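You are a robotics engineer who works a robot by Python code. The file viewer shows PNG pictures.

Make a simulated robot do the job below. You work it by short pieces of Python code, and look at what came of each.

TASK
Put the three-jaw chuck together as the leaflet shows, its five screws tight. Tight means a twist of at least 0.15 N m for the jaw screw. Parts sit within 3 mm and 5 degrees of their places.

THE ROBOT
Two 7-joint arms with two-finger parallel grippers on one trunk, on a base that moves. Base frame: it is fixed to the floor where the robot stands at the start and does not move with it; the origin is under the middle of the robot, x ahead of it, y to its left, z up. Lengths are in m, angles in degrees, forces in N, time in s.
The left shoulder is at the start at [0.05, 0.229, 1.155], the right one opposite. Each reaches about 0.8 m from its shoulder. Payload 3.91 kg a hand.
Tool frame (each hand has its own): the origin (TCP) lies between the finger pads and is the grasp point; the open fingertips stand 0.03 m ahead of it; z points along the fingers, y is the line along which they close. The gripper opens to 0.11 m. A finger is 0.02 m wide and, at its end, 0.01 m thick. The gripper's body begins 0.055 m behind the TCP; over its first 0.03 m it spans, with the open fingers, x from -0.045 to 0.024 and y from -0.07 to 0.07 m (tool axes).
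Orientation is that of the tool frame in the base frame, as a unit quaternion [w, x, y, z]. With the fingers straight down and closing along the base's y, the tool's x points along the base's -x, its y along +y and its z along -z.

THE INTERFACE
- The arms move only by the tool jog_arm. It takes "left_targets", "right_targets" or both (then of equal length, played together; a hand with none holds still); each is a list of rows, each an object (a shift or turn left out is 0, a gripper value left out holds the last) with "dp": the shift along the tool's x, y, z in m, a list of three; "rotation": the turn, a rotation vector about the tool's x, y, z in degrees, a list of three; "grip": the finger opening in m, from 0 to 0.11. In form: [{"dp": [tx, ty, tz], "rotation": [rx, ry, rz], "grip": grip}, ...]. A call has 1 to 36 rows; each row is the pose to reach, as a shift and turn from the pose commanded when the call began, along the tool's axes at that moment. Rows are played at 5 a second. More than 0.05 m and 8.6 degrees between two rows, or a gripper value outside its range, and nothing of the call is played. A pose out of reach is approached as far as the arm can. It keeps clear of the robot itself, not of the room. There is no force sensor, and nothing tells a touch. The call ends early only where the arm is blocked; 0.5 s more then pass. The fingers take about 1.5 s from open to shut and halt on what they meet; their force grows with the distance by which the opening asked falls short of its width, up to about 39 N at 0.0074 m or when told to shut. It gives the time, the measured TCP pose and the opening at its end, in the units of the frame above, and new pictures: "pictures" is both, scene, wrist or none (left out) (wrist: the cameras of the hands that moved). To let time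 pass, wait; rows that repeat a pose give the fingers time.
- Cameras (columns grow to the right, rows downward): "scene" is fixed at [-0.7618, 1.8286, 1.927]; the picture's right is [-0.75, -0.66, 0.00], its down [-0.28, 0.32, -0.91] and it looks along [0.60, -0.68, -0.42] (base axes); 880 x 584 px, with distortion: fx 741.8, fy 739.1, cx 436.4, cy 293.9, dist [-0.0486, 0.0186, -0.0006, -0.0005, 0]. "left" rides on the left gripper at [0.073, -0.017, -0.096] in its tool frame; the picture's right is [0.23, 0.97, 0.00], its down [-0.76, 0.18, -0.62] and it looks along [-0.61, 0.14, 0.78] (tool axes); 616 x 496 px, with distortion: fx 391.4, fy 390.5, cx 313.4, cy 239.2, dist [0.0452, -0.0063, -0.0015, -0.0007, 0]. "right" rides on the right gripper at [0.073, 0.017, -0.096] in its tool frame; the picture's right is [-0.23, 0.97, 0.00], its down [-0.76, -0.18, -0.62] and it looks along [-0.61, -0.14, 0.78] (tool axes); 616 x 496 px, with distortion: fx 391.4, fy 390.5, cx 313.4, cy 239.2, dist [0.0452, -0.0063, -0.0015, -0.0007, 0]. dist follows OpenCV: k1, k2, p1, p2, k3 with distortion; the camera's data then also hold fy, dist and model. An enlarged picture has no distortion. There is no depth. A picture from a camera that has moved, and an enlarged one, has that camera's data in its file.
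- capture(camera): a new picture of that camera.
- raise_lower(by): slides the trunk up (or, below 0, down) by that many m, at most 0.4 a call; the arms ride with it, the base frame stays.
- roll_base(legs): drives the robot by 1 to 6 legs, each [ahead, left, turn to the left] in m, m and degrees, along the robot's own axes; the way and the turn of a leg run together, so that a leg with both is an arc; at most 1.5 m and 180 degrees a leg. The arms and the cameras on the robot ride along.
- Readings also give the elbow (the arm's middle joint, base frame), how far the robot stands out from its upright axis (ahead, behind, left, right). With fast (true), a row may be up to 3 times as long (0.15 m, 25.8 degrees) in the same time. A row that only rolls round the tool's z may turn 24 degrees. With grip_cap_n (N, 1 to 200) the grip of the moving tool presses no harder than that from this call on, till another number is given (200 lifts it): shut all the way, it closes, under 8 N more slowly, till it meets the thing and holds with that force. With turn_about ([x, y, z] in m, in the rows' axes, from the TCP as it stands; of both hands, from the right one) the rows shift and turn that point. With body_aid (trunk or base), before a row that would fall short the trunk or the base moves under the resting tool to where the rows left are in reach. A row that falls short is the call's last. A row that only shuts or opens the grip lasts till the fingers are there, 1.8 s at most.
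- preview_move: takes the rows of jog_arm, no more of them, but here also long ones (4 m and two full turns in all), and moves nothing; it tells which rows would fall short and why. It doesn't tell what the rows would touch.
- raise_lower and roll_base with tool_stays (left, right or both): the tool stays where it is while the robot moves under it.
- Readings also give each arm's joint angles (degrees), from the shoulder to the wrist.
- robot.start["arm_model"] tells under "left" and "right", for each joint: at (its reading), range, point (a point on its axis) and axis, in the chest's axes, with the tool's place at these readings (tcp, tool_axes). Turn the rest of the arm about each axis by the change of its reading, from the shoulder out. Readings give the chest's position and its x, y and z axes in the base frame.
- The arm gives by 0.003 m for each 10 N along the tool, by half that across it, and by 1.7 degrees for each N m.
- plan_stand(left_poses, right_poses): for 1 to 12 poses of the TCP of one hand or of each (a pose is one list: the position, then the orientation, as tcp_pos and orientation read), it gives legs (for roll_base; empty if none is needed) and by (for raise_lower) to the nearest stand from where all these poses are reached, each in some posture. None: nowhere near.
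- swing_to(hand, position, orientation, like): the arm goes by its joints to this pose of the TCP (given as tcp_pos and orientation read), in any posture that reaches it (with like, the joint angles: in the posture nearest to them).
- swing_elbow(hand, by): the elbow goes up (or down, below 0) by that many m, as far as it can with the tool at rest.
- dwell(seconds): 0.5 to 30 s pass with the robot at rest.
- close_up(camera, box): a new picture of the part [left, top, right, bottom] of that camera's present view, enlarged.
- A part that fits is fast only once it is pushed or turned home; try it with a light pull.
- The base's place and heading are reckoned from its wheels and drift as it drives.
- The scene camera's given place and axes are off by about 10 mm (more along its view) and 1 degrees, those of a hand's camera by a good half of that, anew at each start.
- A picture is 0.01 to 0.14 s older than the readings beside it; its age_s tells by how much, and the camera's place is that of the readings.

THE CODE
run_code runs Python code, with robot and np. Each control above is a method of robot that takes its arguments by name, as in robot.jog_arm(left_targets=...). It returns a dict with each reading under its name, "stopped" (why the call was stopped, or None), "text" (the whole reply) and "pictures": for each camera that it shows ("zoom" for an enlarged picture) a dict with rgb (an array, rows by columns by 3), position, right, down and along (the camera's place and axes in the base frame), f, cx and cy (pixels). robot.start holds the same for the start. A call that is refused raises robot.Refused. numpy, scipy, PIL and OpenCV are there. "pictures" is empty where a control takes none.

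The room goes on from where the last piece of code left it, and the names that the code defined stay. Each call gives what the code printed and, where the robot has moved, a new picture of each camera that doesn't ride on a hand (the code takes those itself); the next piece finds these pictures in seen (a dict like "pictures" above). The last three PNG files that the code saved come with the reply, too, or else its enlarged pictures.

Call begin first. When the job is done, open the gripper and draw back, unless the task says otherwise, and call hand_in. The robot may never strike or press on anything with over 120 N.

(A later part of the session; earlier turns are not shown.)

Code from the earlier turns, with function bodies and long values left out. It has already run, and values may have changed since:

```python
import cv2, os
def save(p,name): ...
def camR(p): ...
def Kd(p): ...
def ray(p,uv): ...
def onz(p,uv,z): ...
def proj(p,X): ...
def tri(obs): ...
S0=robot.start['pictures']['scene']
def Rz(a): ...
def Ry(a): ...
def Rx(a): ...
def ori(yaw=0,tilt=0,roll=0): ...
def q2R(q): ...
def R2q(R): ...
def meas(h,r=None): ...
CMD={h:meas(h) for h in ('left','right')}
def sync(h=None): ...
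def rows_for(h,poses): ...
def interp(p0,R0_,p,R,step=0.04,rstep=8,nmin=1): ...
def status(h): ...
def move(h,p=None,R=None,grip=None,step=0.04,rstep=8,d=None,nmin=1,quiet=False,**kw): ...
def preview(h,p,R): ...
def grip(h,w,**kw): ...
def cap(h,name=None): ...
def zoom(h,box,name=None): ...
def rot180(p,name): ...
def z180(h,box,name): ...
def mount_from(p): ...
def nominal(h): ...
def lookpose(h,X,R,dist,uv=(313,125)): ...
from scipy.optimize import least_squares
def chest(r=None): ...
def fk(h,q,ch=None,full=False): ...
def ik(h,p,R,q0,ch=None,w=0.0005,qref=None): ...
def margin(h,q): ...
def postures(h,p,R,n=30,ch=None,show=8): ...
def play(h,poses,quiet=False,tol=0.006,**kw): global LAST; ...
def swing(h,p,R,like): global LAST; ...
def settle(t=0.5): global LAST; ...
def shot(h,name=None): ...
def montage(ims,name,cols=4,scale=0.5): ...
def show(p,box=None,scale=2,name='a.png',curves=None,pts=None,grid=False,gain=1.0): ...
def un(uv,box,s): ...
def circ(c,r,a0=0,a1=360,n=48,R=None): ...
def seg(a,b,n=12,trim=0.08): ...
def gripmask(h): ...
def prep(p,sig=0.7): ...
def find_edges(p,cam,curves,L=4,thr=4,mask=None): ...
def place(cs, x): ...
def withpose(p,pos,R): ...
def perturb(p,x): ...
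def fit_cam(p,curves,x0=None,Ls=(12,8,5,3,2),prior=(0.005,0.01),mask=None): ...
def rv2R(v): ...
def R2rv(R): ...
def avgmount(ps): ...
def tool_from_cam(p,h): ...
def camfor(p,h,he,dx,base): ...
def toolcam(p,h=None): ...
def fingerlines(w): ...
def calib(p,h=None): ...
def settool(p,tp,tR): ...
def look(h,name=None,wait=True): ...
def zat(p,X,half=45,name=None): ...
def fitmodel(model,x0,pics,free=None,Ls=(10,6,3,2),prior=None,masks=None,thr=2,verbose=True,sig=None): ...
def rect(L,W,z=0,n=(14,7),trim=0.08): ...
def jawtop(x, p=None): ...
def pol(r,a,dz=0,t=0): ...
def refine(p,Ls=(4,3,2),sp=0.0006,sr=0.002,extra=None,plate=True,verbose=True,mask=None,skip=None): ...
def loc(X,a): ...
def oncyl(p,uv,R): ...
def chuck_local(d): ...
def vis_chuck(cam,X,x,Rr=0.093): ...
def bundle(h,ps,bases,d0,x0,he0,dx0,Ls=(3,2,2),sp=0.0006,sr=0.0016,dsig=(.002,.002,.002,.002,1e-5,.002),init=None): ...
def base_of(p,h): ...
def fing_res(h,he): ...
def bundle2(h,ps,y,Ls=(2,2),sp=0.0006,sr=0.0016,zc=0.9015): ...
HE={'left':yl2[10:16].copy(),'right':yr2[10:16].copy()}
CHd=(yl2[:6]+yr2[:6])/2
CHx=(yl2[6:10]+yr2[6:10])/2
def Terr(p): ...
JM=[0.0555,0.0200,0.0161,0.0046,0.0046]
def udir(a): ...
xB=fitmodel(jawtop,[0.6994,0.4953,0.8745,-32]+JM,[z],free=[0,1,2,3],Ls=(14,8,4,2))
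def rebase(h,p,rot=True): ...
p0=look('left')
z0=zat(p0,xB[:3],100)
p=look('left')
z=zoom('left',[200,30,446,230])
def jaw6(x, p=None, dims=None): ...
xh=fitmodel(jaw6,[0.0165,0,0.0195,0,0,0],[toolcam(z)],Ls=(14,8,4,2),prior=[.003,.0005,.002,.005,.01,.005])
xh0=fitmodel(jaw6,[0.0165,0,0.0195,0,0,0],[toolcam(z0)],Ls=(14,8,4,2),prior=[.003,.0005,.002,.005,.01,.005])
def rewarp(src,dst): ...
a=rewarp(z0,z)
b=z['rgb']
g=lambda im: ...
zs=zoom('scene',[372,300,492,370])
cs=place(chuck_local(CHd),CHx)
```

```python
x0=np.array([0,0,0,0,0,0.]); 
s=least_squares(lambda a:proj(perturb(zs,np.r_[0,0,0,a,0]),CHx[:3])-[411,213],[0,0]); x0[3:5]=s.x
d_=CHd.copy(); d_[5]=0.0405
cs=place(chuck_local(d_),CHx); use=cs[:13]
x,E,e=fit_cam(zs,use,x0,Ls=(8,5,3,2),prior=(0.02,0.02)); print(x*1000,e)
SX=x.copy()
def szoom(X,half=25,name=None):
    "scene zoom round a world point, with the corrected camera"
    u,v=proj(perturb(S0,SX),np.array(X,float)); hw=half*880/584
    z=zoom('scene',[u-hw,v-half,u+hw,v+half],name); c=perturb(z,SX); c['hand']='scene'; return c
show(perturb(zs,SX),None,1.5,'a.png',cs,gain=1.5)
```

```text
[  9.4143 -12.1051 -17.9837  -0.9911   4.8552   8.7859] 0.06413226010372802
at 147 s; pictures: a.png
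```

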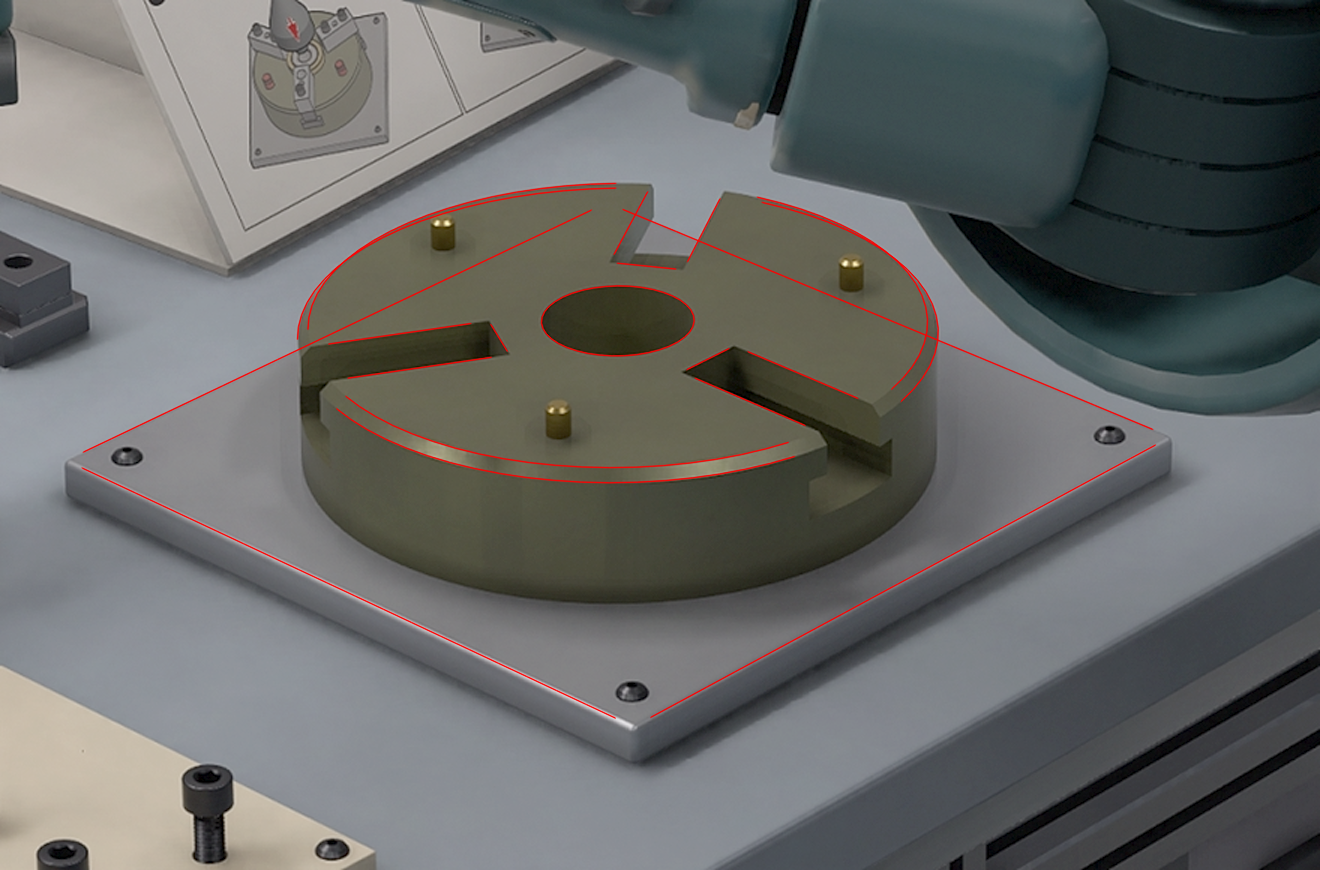

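```python
XH=np.array([0.0165,0.0,0.0200])
def jawbody(c,yaw):
    cs=[np.array([[a*.028,b*.0104,0] for a,b in [(1,1),(1,-1),(-1,-1),(-1,1),(1,1)]]),
        np.array([[a*.0272,b*.0162,-0.0246] for a,b in [(1,1),(1,-1),(-1,-1),(-1,1),(1,1)]]),
        np.array([[a*.0272,b*.0162,-0.0132] for a,b in [(1,1),(1,-1),(-1,-1),(-1,1),(1,1)]])]
    return place(cs,np.r_[c,yaw])
def slotmouth(a):
    pts=[(.0893,.0107,-.003),(.0893,.0107,-.0125),(.0884,.0169,-.0125),(.0884,.0169,-.0243),(.09,0,-.0243),(.0884,-.0169,-.0243),(.0884,-.0169,-.0125),(.0893,-.0107,-.0125),(.0893,-.0107,-.003)]
    return [np.array([pol(r,a,z,t) for r,t,z in pts])]
A=60; yaw=A+CHx[3]
move('left',d=[0,0,0.04])
tgt=pol(0.140,A,0.0215)
move('left',tgt+[0,0,0.05],ori(yaw))
move('left',tgt,step=0.015)
p=look('left','a.png')
z=zoom('left',[250,0,470,178]); settool(z,*p['T'])
show(z,None,1.5,'a.png',place(chuck_local(CHd),CHx)+slotmouth(A),gain=1.5)
s=szoom(pol(0.10,A,-0.01),22); jc=p['T'][0]+p['T'][1]@XH
show(s,None,1.3,'b.png',slotmouth(A)+jawbody(jc,yaw),gain=1.8)
print(loc(jc,A)*1000)
```

```text
left t=148 p=[0.7166 0.4851 0.9735] err_mm=[ 2.3 -0.6  0.8] rot_err=[-0.03 -0.11 -0.05] grip=0.0204 J=[109.7, 35.4, -119.0, 85.2, 107.9, -74.7, 11.0]
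left t=150 p=[0.6477 0.4369 0.9734] err_mm=[1.3 0.9 0.4] rot_err=[-0.   -0.    0.15] grip=0.0204 J=[116.9, 33.9, -124.2, 102.3, 109.1, -68.4, 115.6]
left t=152 p=[0.6478 0.4375 0.9236] err_mm=[1.4 1.5 0.6] rot_err=[-0.   -0.   -0.01] grip=0.0204 J=[109.4, 33.7, -123.7, 101.6, 102.4, -65.2, 117.8]
[124.7859  -1.1207   1.3356]
at 152 s; pictures: scene, a.png, b.png
```

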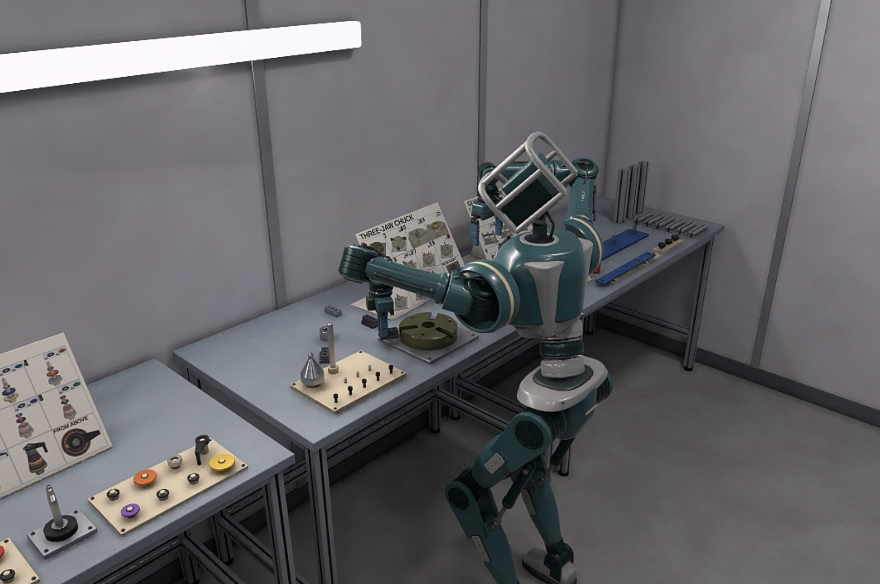

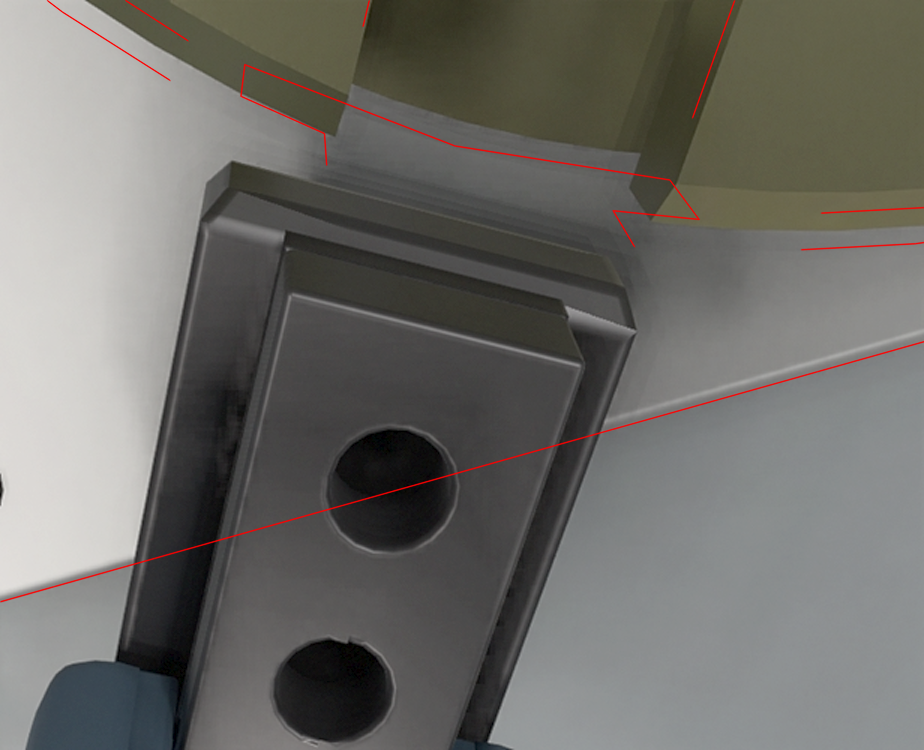

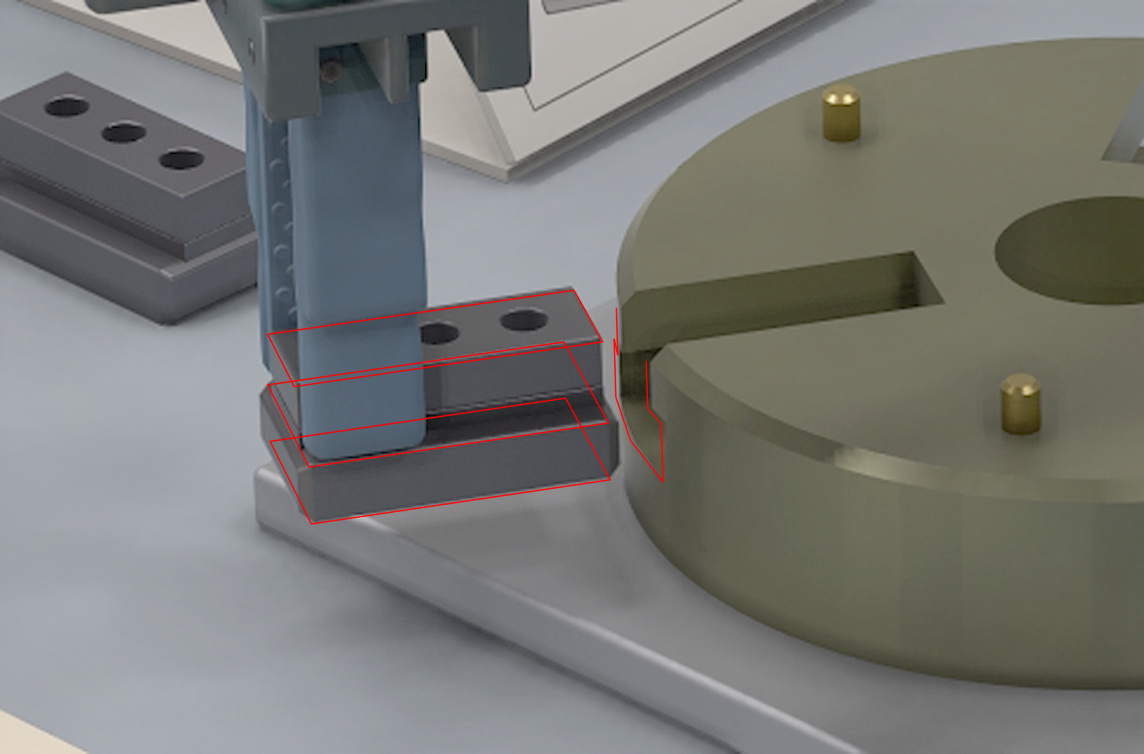

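```python
def mouth_model(A):
    w=CHd[2]; Rt=CHd[0]; cs=[]
    for s in (1,-1):
        cs.append(seg(pol(0.045,A,0,s*w),pol(0.0852,A,0,s*w),40,0))
        a=A+CHx[3]
        cs.append(circ(CHx[:3],Rt,a+s*8,a+s*30,25)); cs.append(circ(CHx[:3]-[0,0,.003],Rt+.003,a+s*8,a+s*30,25))
    return cs
def refine_z(z,cs,Ls=(30,12,5,2),sp=(0.001,0.001,0.0005),sr=0.0012,verbose=True,thr=2):
    h=z['hand']; X=np.vstack(cs); tp,tR=z['T']; x=np.zeros(6)
    cam=lambda x: camfor(z,h,HE[h],x,(tp,tR))[0]
    for L in Ls:
        U,N,G=find_edges(z,cam(x),cs,L,thr=thr); ok=(G>0); w=np.minimum(G[ok]/8,1)
        def f(y):
            e=w*((proj(cam(y),X[ok])-U[ok])*N[ok]).sum(1); s=max(0.7,L/4)
            return np.r_[np.sign(e)*np.sqrt(np.log1p((e/s)**2))*s/2.0,y[:3]/np.array(sp),y[3:]/sr]
        s=least_squares(f,x,x_scale=1e-3); x=s.x
    if verbose: print('refine_z',np.round(x*1000,2),'n',ok.sum(),'med',round(float(np.median(np.abs(s.fun[:-6])))*2,2))
    settool(z,tp+x[:3],rv2R(x[3:])@tR); return z
def slot_look(A,name=None):
    p=look('left'); z=zoom('left',[250,0,470,178]); settool(z,*p['T'])
    cs=mouth_model(A); refine_z(z,[c for i,c in enumerate(cs) if i in (0,3,2,5)],Ls=(24,10)); refine_z(z,cs,Ls=(5,2))
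    jc=z['T'][0]+z['T'][1]@XH; lead=z['T'][0]+z['T'][1]@(XH+[0.028,0,0])
    print('jaw centre',np.round(loc(jc,A)*1000,2),'lead',np.round(loc(lead,A)*1000,2))
    if name: show(z,None,1.2,name,cs+jawbody(jc,A+CHx[3])[:1],gain=1.5)
    return z,loc(lead,A)
z,l=slot_look(A,'a.png')
```

```text
refine_z [ 1.02  1.02 -0.46  0.18 -0.13 -0.16] n 34 med 0.31
refine_z [ 0.03  0.04 -0.19  0.07  0.02 -0.3 ] n 57 med 0.19
jaw centre [126.23  -1.43   0.74] lead [98.23 -1.44  0.76]
at 152 s; pictures: scene, a.png
```

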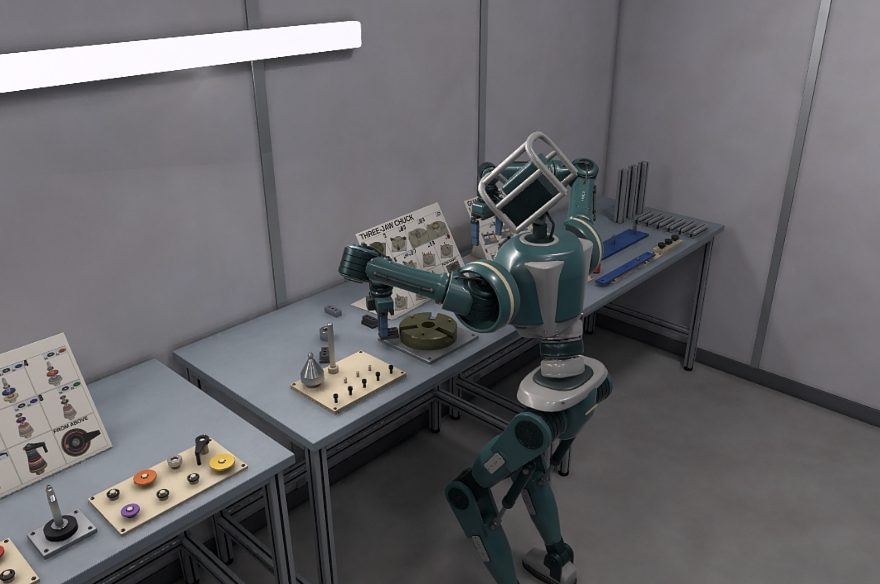

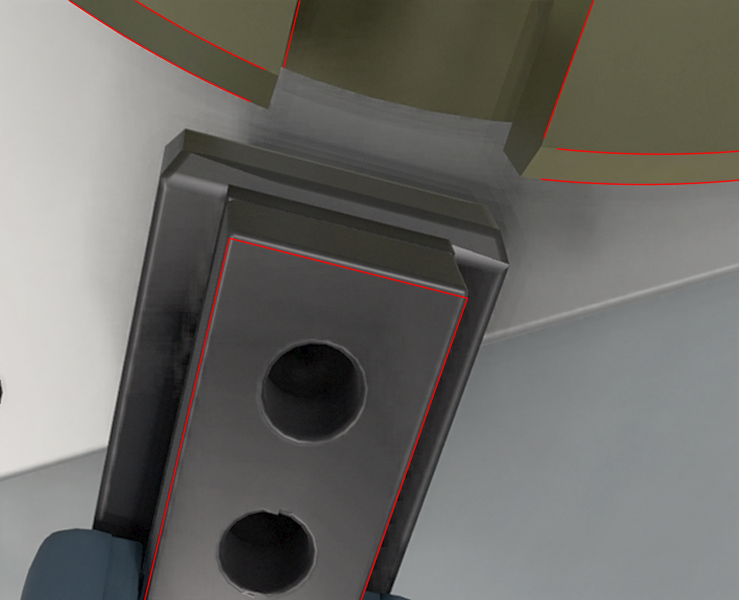

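```python
def dloc(v,A): return Rz(A+CHx[3])@np.array(v,float)
def slot_servo(A,tgt,n=4,tol=(0.001,0.0003,0.0005),l=None):
    for i in range(n):
        if l is None: z,l=slot_look(A)
        e=np.array(tgt)-l
        if (np.abs(e)<tol).all(): break
        move('left',d=dloc(e,A),quiet=True); l=None
    if l is None: z,l=slot_look(A)
    return l
l=slot_servo(A,[0.0925,0,0.001],l=l)
z,l=slot_look(A,'a.png')
s=szoom(pol(0.10,A,-0.01),16); jc=z['T'][0]+z['T'][1]@XH
show(s,None,1,'b.png',slotmouth(A)+jawbody(jc,yaw),gain=1.8)
```

```text
refine_z [ 0.49  2.07 -0.64  0.21 -0.22  0.02] n 50 med 0.28
refine_z [ 0.01  0.12 -0.34  0.07 -0.07 -0.03] n 81 med 0.17
jaw centre [120.58   0.61   0.47] lead [92.58  0.61  0.46]
refine_z [ 0.28  2.22 -0.73  0.17 -0.34  0.43] n 50 med 0.43
refine_z [-0.01  0.12 -0.33  0.02 -0.17  0.38] n 81 med 0.18
jaw centre [120.49  -0.31   0.26] lead [92.49 -0.3   0.27]
refine_z [ 1.55  1.33 -1.06  0.31 -0.34  0.14] n 50 med 0.3
refine_z [ 0.03  0.1  -0.36  0.11 -0.04 -0.18] n 79 med 0.18
jaw centre [120.86   0.53   1.87] lead [92.86  0.53  1.86]
refine_z [ 0.88  1.82 -0.76  0.23 -0.28  0.18] n 50 med 0.34
refine_z [ 0.    0.12 -0.36  0.09 -0.09  0.01] n 79 med 0.15
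jaw centre [121.07   0.6    0.54] lead [93.07  0.59  0.55]
refine_z [ 0.87  1.81 -0.74  0.23 -0.26  0.16] n 50 med 0.32
refine_z [-0.    0.12 -0.35  0.09 -0.09  0.01] n 79 med 0.16
jaw centre [121.06   0.59   0.56] lead [93.06  0.58  0.57]
at 157 s; pictures: scene, a.png, b.png
```

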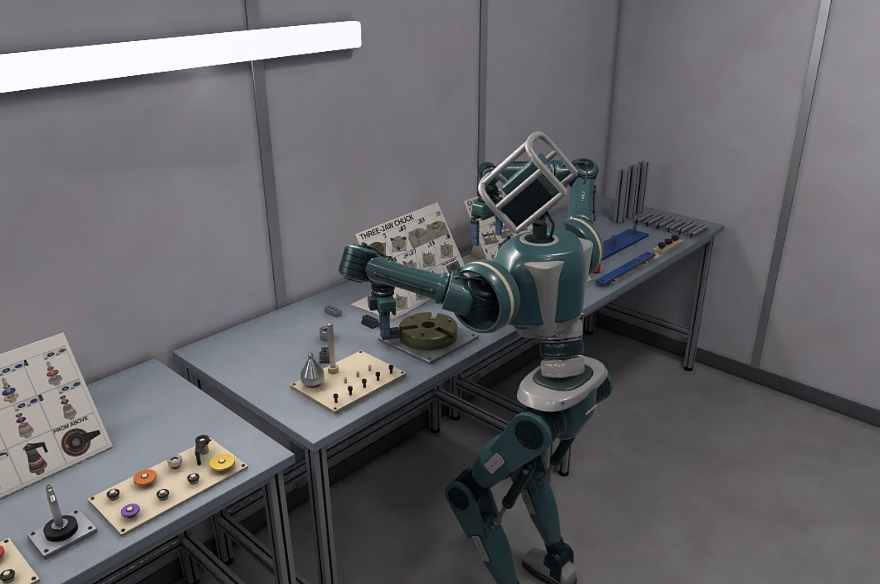

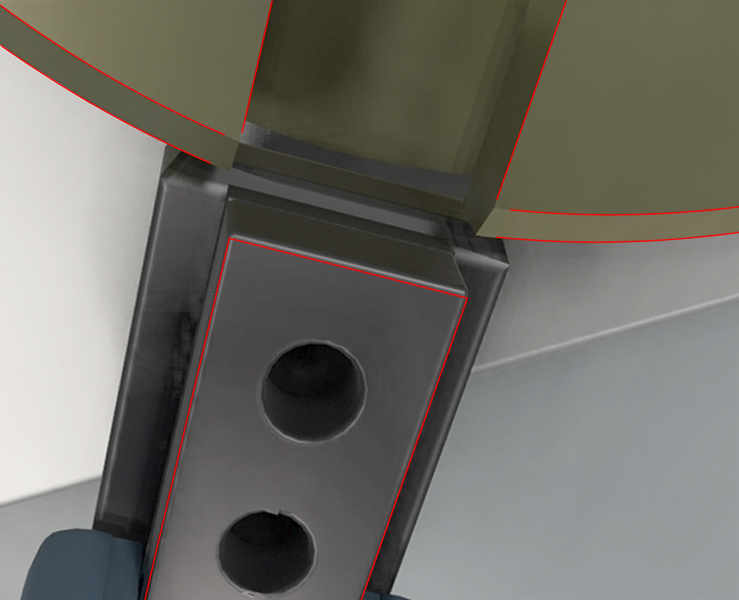

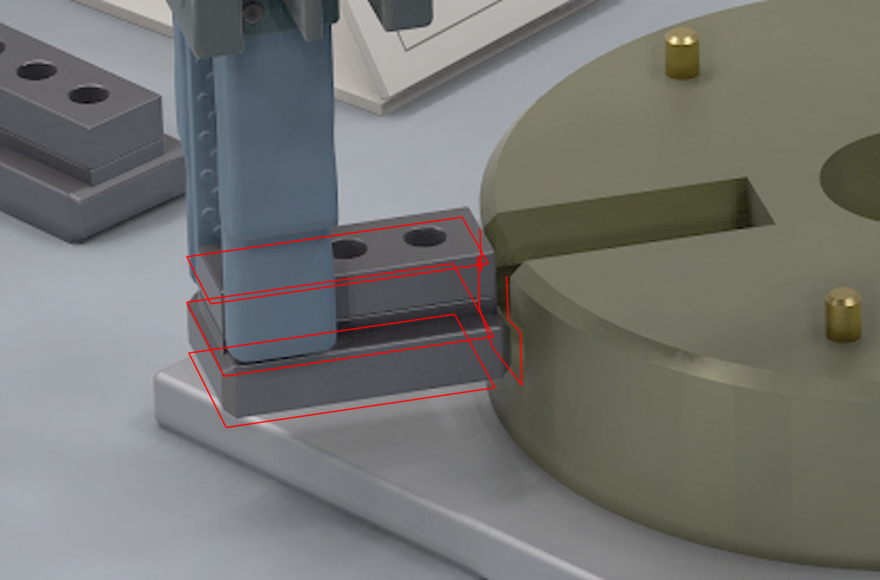

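```python
cs=place(chuck_local(CHd),CHx)
show(s,(350,100,880,450),2.2,'a.png',cs[:16]+slotmouth(A),gain=1.8)
print({k:v for k,v in s.items() if k not in('rgb','sm')})
```

```text
{'f': 11388.1, 'cx': 1052.7, 'cy': -297.3, 'position': array([-0.7763,  1.8308,  1.9455]), 'right': array([-0.757 , -0.6534, -0.0059]), 'down': array([-0.2709,  0.3221, -0.9071]), 'along': array([ 0.5946, -0.6851, -0.4208]), 'hand': 'scene'}
at 157 s; pictures: a.png
```

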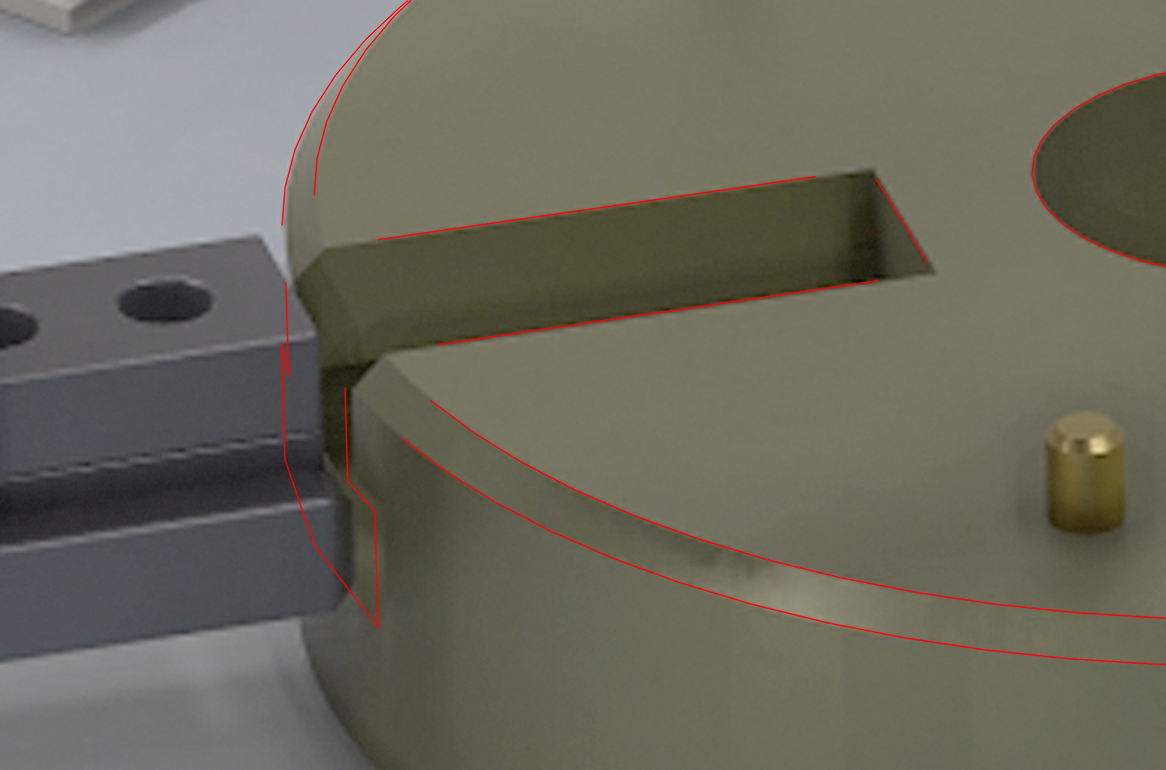

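```python
def jawscene(x,p=None):
    # r,t,dz in the slot's frame (slot angle x[3])
    c=pol(x[0],x[3],x[2],x[1]); yw=x[3]+CHx[3]
    cs=[seg([-.027,.0102,0],[0.0,.0102,0],14),seg([-.027,-.0102,0],[0.0,-.0102,0],14),seg([-.028,-.01,0],[-.028,.01,0],8),circ([-0.016,0,0],.0048,n=24),seg([-.027,.0162,-.0243],[.027,.0162,-.0243],14)]
    return place(cs,np.r_[c,yw])
xs=fitmodel(jawscene,[0.1197,0.0004,0.0022,A],[s],free=[0,2],Ls=(6,3,2)); print(xs)
show(s,(150,150,600,450),2,'a.png',jawscene(xs),gain=1.8)
for dz in (0,0.001,0.002):
    zz=dict(z); settool(zz,z['T'][0]+[0,0,dz],z['T'][1]); refine_z(zz,mouth_model(A),Ls=(8,4,2),sp=(.001,.001,1e-5))
    print(dz,loc(zz['T'][0]+zz['T'][1]@XH,A)*1000)
```

```text
fit: n 55 median px 0.75 inl 0.65
[ 0.1196  0.0004  0.0025 60.    ]
refine_z [-0.    0.   -0.    0.09 -0.09  0.01] n 79 med 0.17
0 [121.065    0.5918   0.5619]
refine_z [ 0.11 -0.37 -0.    0.08  0.09 -0.47] n 71 med 0.17
0.001 [120.8096   0.3131   1.5636]
refine_z [ 0.18 -0.71 -0.    0.14  0.11 -0.69] n 74 med 0.31
0.002 [120.5544   0.0737   2.5629]
at 157 s; pictures: a.png
```

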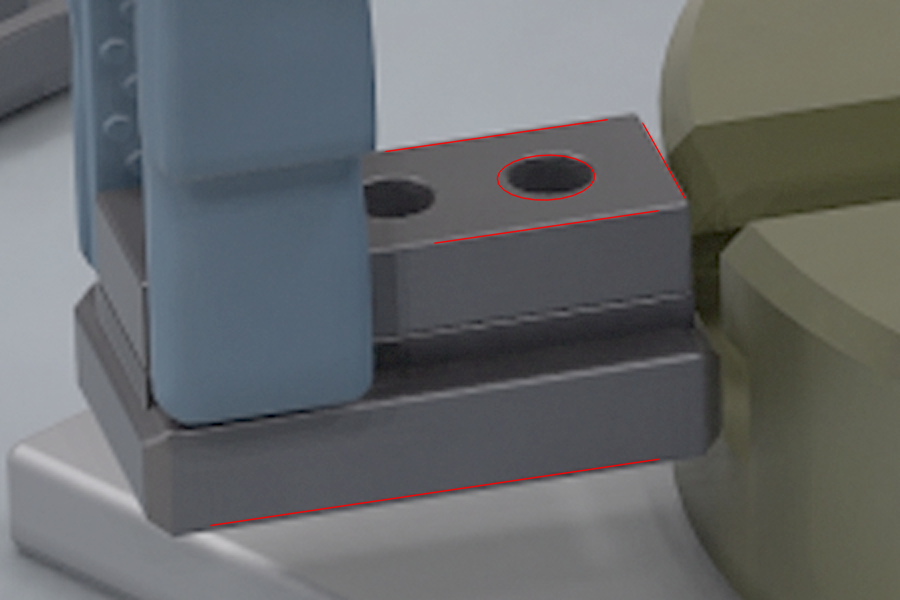

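```python
XH=np.array([0.0177,-0.0002,0.0182])
def both(A,name=None):
    z,l=slot_look(A); c=loc(z['T'][0]+z['T'][1]@XH,A)
    s=szoom(pol(0.10,A,-0.01),16); xs=fitmodel(jawscene,[c[0],c[1],c[2],A],[s],free=[0,2],Ls=(10,6,3,2),verbose=False); print('scene',xs[:3]*1000)
    if name: montage([show(z,None,1,None,mouth_model(A),gain=1.6),show(s,(150,80,766,580),1,None,jawscene(xs),gain=1.8)],name,2,1)
    return l,xs
move('left',d=dloc([0,-0.0003,-0.0016],A),quiet=True)
l,xs=both(A,'a.png')
```

```text
refine_z [ 0.39  2.03 -0.78  0.23 -0.26  0.08] n 50 med 0.29
refine_z [ 0.01  0.11 -0.34  0.07 -0.07 -0.  ] n 80 med 0.17
jaw centre [119.51   0.28   1.56] lead [91.51  0.29  1.55]
scene [119.2389   0.2782   1.0687]
at 158 s; pictures: scene, a.png
```

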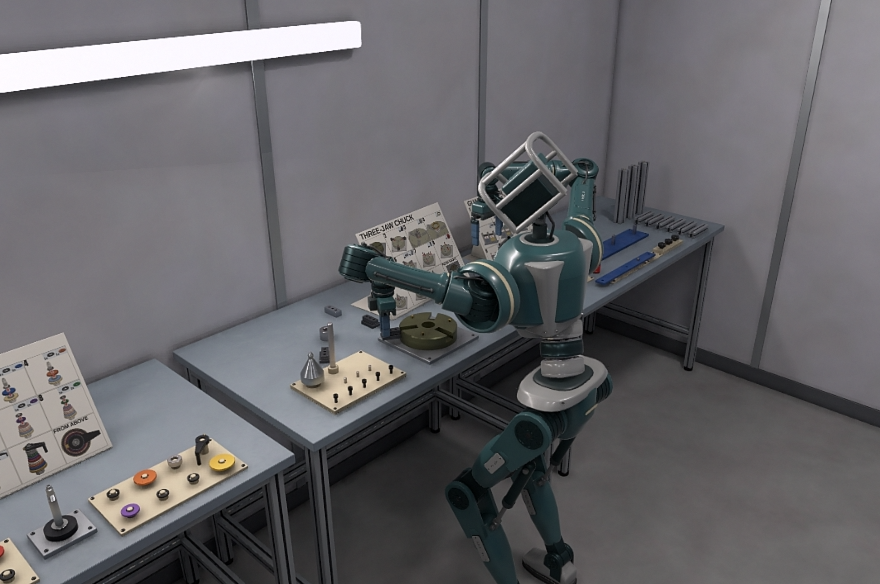

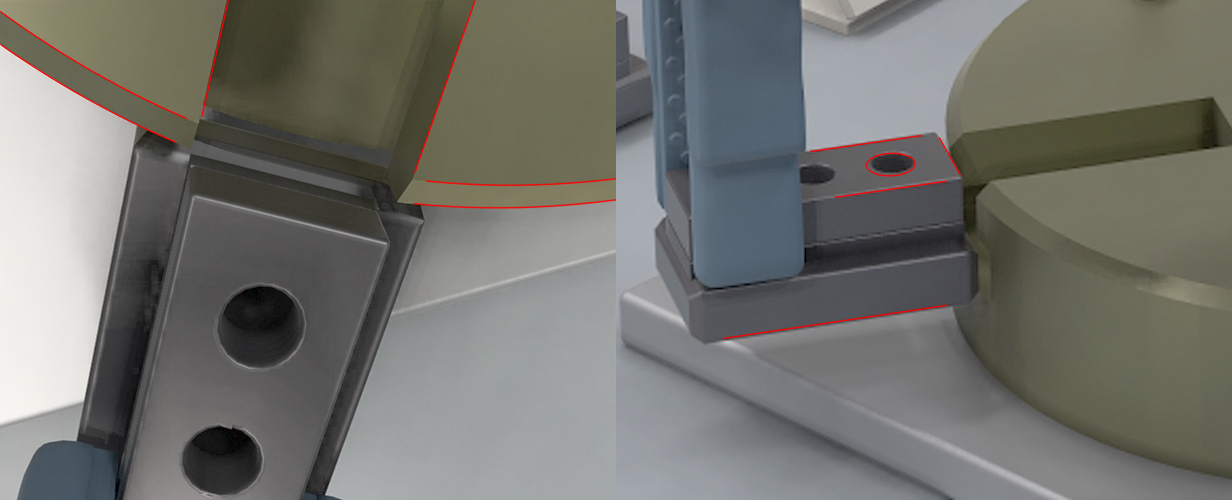

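```python
move('left',d=dloc([-0.006,-0.0002,-0.0003],A),step=0.002)
l,xs=both(A,'a.png')
```

```text
left t=159 p=[0.6408 0.4255 0.9226] err_mm=[ 1.  -0.3  0.8] rot_err=[-0.   -0.   -0.01] grip=0.0204 J=[109.3, 32.9, -123.5, 103.0, 101.9, -65.0, 120.1]
refine_z [ 1.08  2.07 -1.28  0.28 -0.51  0.49] n 62 med 0.51
refine_z [ 0.    0.2  -0.49  0.04 -0.22  0.36] n 95 med 0.17
jaw centre [113.31  -0.16   0.92] lead [85.31 -0.16  0.87]
scene [112.8863  -0.1648   1.0496]
at 160 s; pictures: scene, a.png
```

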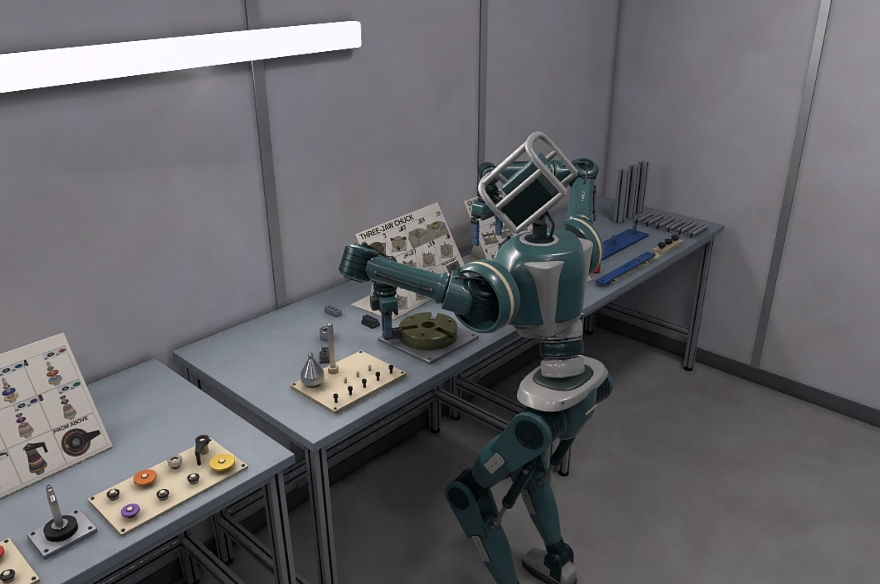

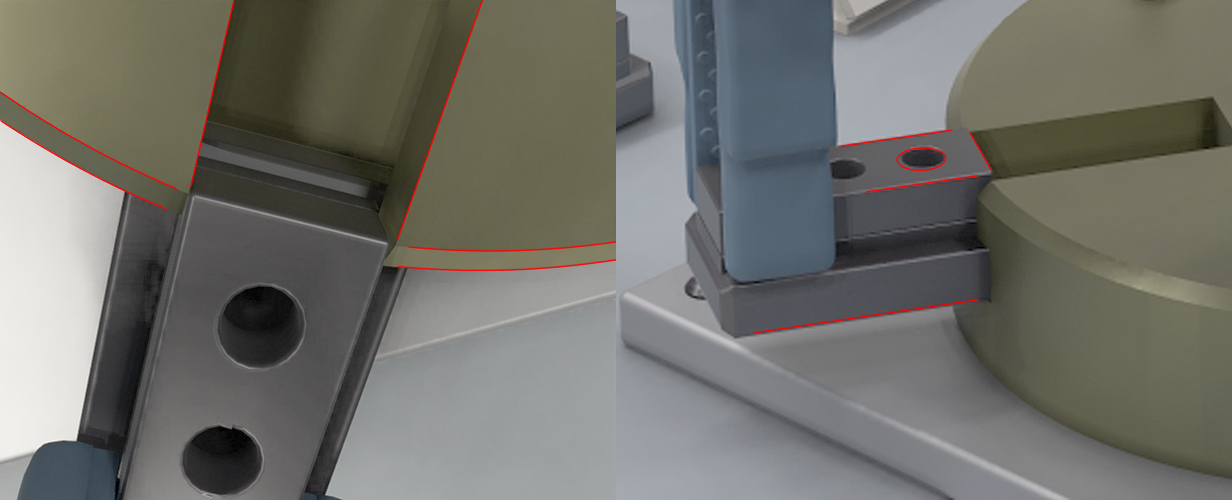

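```python
move('left',d=dloc([-0.014,0,-0.0003],A),step=0.003)
move('left',d=dloc([-0.014,0,0],A),step=0.003)
p=look('left','a.png'); s=szoom(pol(0.09,A,-0.01),18,'b.png')
```

```text
left t=161 p=[0.6337 0.4156 0.9211] err_mm=[ 1.3  1.6 -0.4] rot_err=[-0.   -0.   -0.11] grip=0.0204 J=[109.1, 31.7, -123.0, 104.1, 101.5, -64.7, 122.4]
left t=162 p=[0.6256 0.4022 0.9221] err_mm=[0.7 0.1 0.6] rot_err=[-0.   -0.   -0.11] grip=0.0204 J=[109.1, 30.3, -122.5, 105.3, 101.2, -64.6, 125.1]
at 163 s; pictures: scene, a.png, b.png
```

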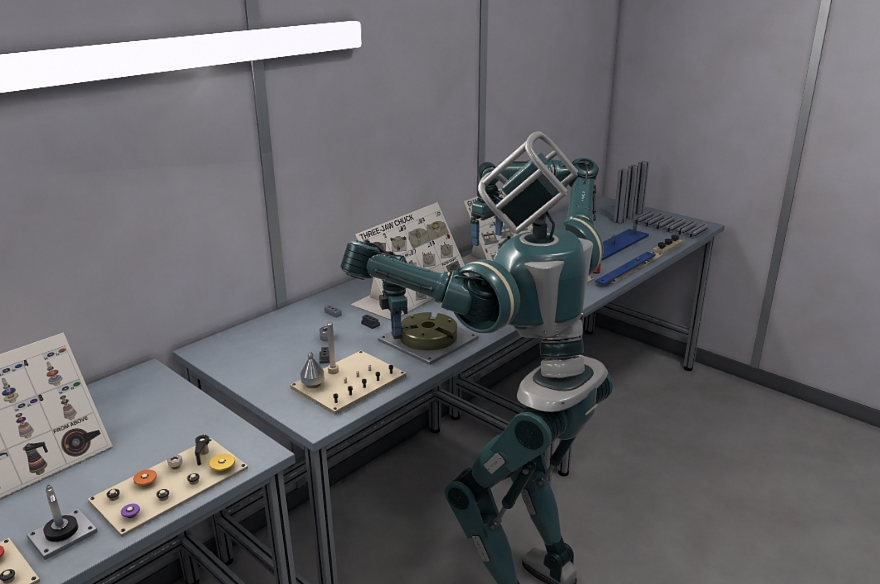

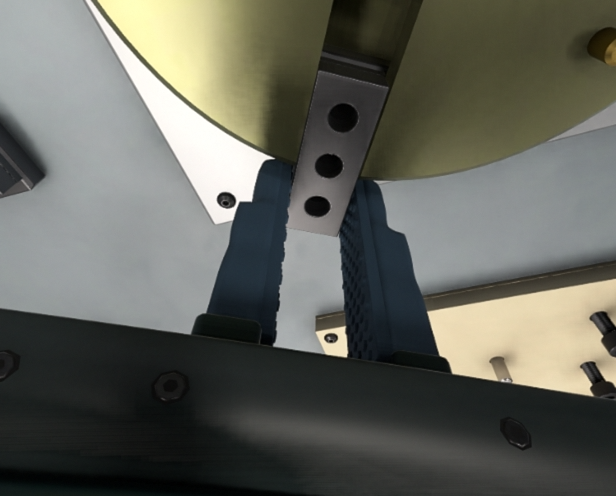

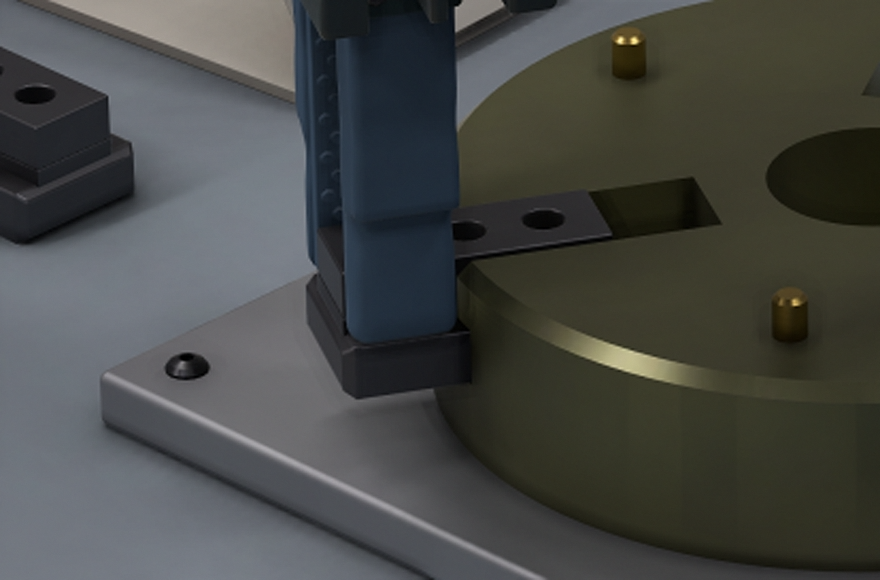

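```python
grip('left',0.032)
move('left',d=dloc([0.029,0,0.001],A),step=0.01)
grip('left',0.0)
move('left',d=[0,0,-0.009],step=0.005)
p=look('left'); print(loc(p['T'][0],A)*1000)
s=szoom(pol(0.09,A,-0.01),18,'a.png')
move('left',pol(0.1035,A,0.0115),step=0.004)
p=look('left','b.png'); print(loc(p['T'][0],A)*1000)
s=szoom(pol(0.07,A,-0.01),16,'c.png')
```

```text
left t=163 p=[0.6259 0.402  0.9223] err_mm=[ 1.  -0.1  0.8] rot_err=[-0.   -0.   -0.26] grip=0.0323 J=[109.1, 30.2, -122.4, 105.2, 101.2, -64.6, 125.0]
left t=164 p=[0.6416 0.4285 0.9225] err_mm=[1.2 1.8 0. ] rot_err=[-0.16  0.05 -0.11] grip=0.0323 J=[108.8, 33.3, -122.6, 102.9, 101.6, -65.6, 119.9]
left t=165 p=[0.6417 0.4285 0.9226] err_mm=[1.3 1.8 0.1] rot_err=[-0.16  0.05 -0.11] grip=0.0004 J=[108.8, 33.3, -122.6, 102.9, 101.6, -65.7, 119.9]
left t=166 p=[0.6424 0.4273 0.9142] err_mm=[2.  0.6 0.7] rot_err=[-0.11  0.2  -0.11] grip=0.0004 J=[107.6, 33.1, -123.0, 102.6, 100.6, -64.8, 120.1]
[130.2742  -1.2261  12.6892]
left t=168 p=[0.6274 0.4062 0.9135] err_mm=[0.5 1.  0.5] rot_err=[-0.06  0.1  -0.11] grip=0.0004 J=[108.7, 30.3, -123.4, 104.7, 101.0, -63.6, 124.5]
[104.9197  -0.0868  12.013 ]
at 169 s; pictures: scene, a.png, b.png, c.png
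```

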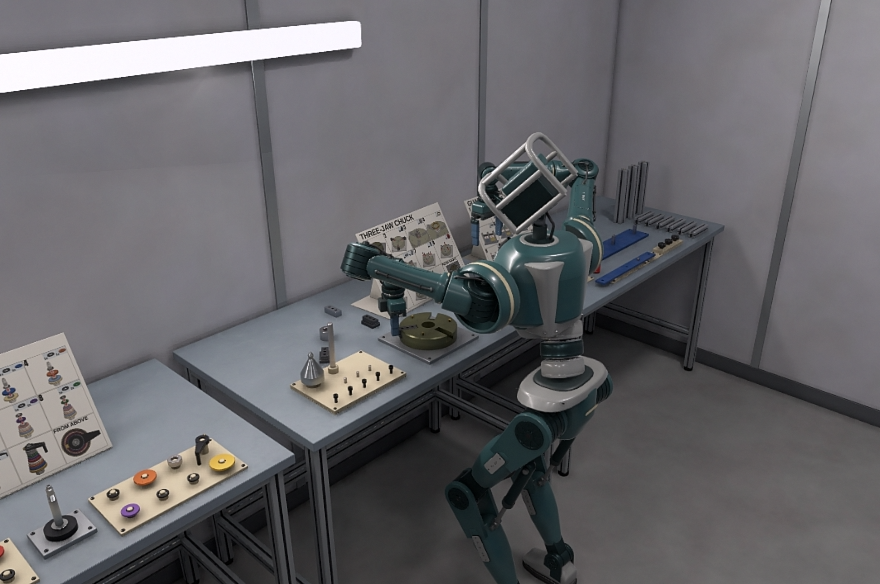

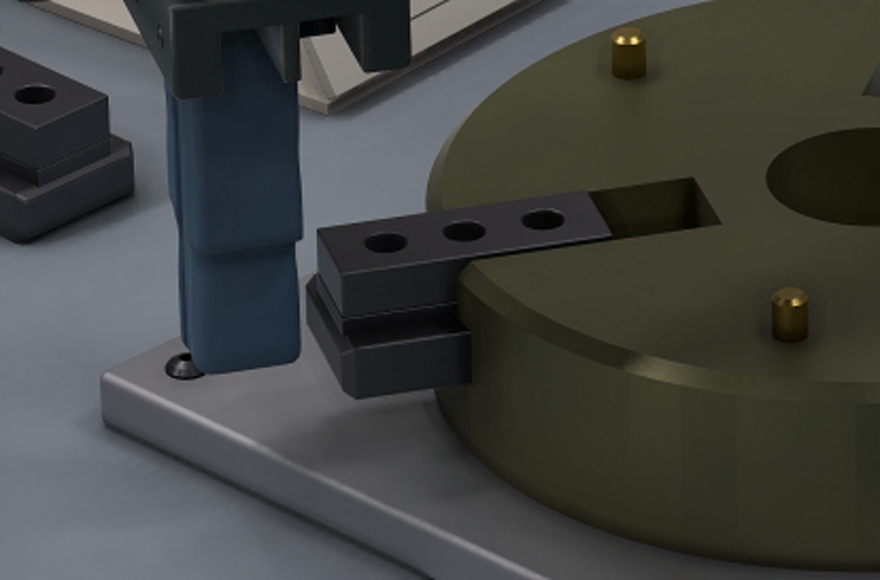

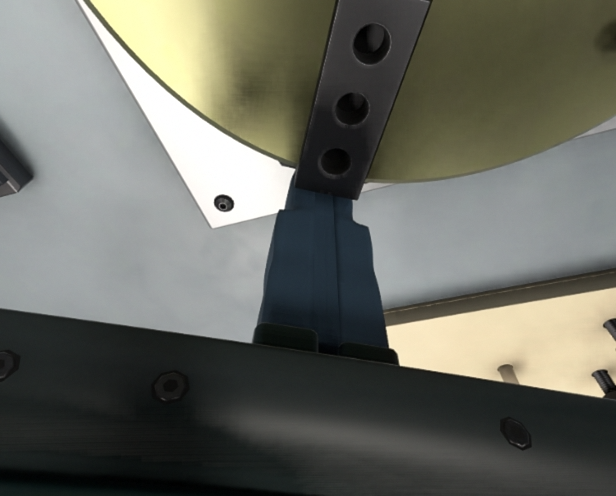

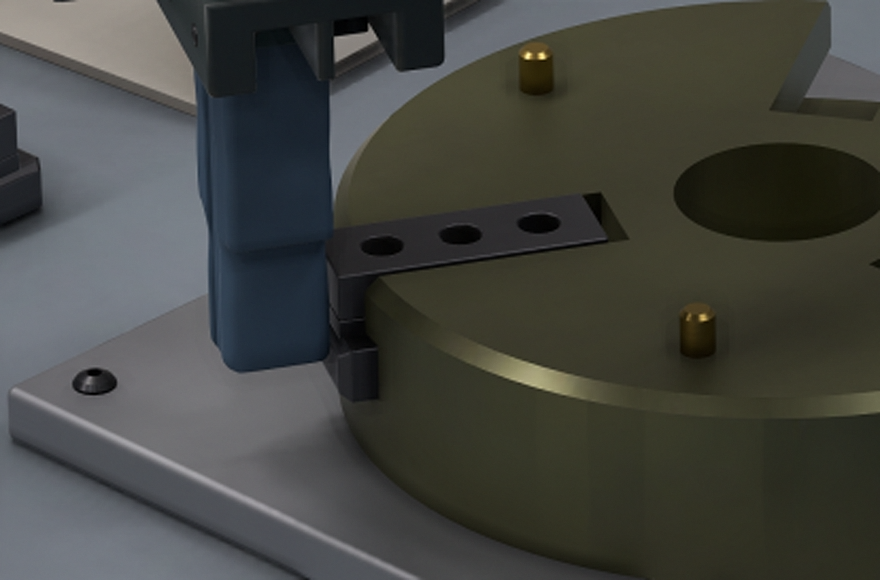

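```python
def jawscene2(x,p=None):
    c=pol(x[0],x[3],x[2],x[1]); yw=x[3]+CHx[3]
    return place([circ([k*0.016,0,0],.0045,n=24) for k in (-1,0,1)],np.r_[c,yw])
def jaw_r(A,r0,name=None):
    s=szoom(pol(0.065,A,0),14); xs=fitmodel(jawscene2,[r0,0,0.0003,A],[s],free=[0,2],Ls=(10,6,3,2),verbose=False)
    if name: show(s,None,1,name,jawscene2(xs),gain=1.6)
    return xs[0],xs[2]
r0,_=jaw_r(A,0.066); print(r0,_)
for i in range(4):
    move('left',d=dloc([-0.0015,0,0],A),quiet=True); p=look('left'); r0,dz=jaw_r(A,r0-0.0005,'a.png')
    print('cmd',np.round(loc(CMD['left'][0],A)*1000,1),'tool',np.round(loc(p['T'][0],A)*1000,1),'jaw',round(r0*1000,2),round(dz*1000,2),Terr(p)[1])
```

```text
0.06573267833112585 0.0006320323493945465
cmd [102.   -0.   11.5] tool [102.9  -1.   12. ] jaw 64.07 0.79 [-0.04  0.08 -0.07]
cmd [100.5  -0.   11.5] tool [102.6  -0.5  11.2] jaw 63.29 0.74 [-0.06 -0.03 -0.05]
cmd [99.  -0.  11.5] tool [102.8  -0.7  12. ] jaw 63.13 0.78 [ 0.28 -0.11 -0.01]
cmd [97.5 -0.  11.5] tool [102.1  -0.3  12.2] jaw 63.12 0.79 [ 0.36 -0.2   0.01]
at 172 s; pictures: scene, a.png
```

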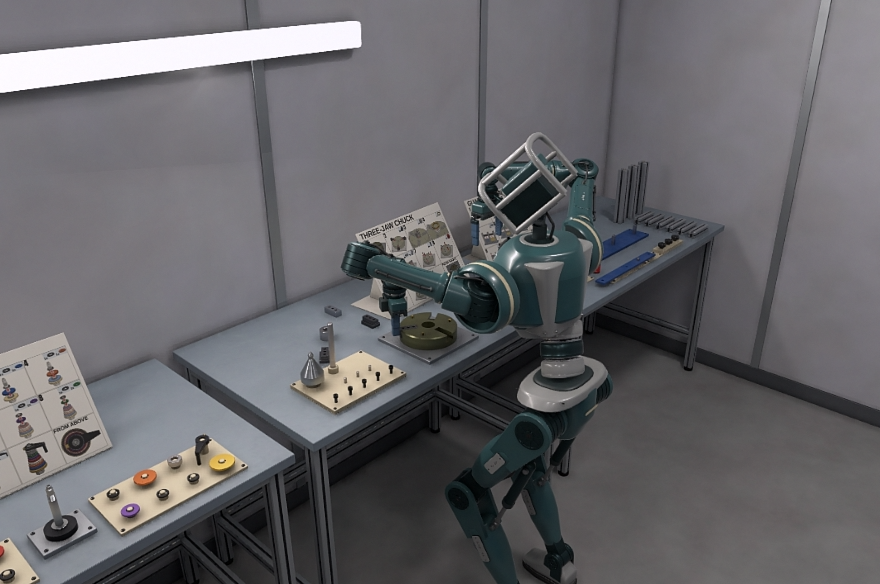

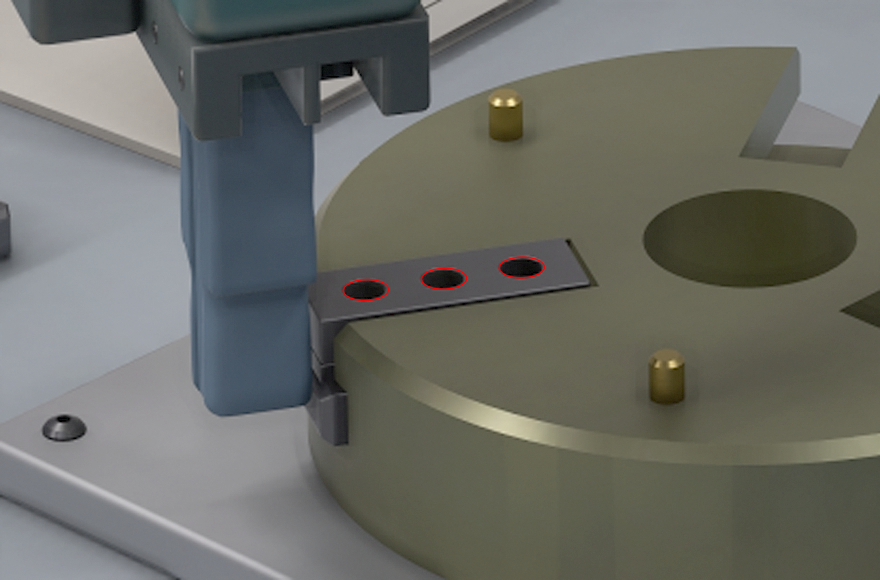

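```python
move('left',d=dloc([0.012,0,0],A),step=0.006)
move('left',d=[0,0,0.10],grip=0.11)
move('left',[0.62,0.50,1.10],ori(-20))
R=ori(-20); pp=lookpose('left',[0.63,0.63,0.87],R,0.37,(313,150)); print(pp)
move('left',pp,R)
U1=look('left','a.png')
R=ori(-75); pp=lookpose('left',[0.63,0.63,0.87],R,0.37,(313,150)); print(pp)
move('left',pp,R)
U2=look('left','b.png')
```

```text
left t=173 p=[0.6307 0.411  0.9131] err_mm=[0.6 0.8 0.1] rot_err=[-0.   -0.   -0.26] grip=0.0004 J=[108.5, 30.9, -123.3, 104.2, 100.9, -63.9, 123.4]
left t=174 p=[0.6313 0.4107 1.0133] err_mm=[1.2 0.5 0.3] rot_err=[ 0.2   0.11 -0.11] grip=0.0674 J=[118.0, 33.3, -116.7, 104.3, 110.6, -75.2, 120.1]
left t=177 p=[0.6226 0.5015 1.0981] err_mm=[ 2.6  1.5 -1.9] rot_err=[-0.34  0.06 -0.39] grip=0.1098 J=[122.1, 49.5, -106.9, 104.8, 111.9, -92.5, 32.1]
[0.5455 0.6388 1.1093]
left t=178 p=[0.5464 0.6381 1.1104] err_mm=[ 0.9 -0.7  1.1] rot_err=[-0.13 -0.09 -0.04] grip=0.1098 J=[129.5, 76.7, -106.3, 114.3, 107.6, -106.3, 18.4]
[0.5887 0.7043 1.1093]
left t=180 p=[0.5898 0.7054 1.1084] err_mm=[ 1.1  1.1 -0.9] rot_err=[ 0.09 -0.07  0.11] grip=0.1098 J=[127.0, 75.3, -107.6, 98.3, 101.8, -106.7, -52.1]
at 181 s; pictures: scene, a.png, b.png
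```

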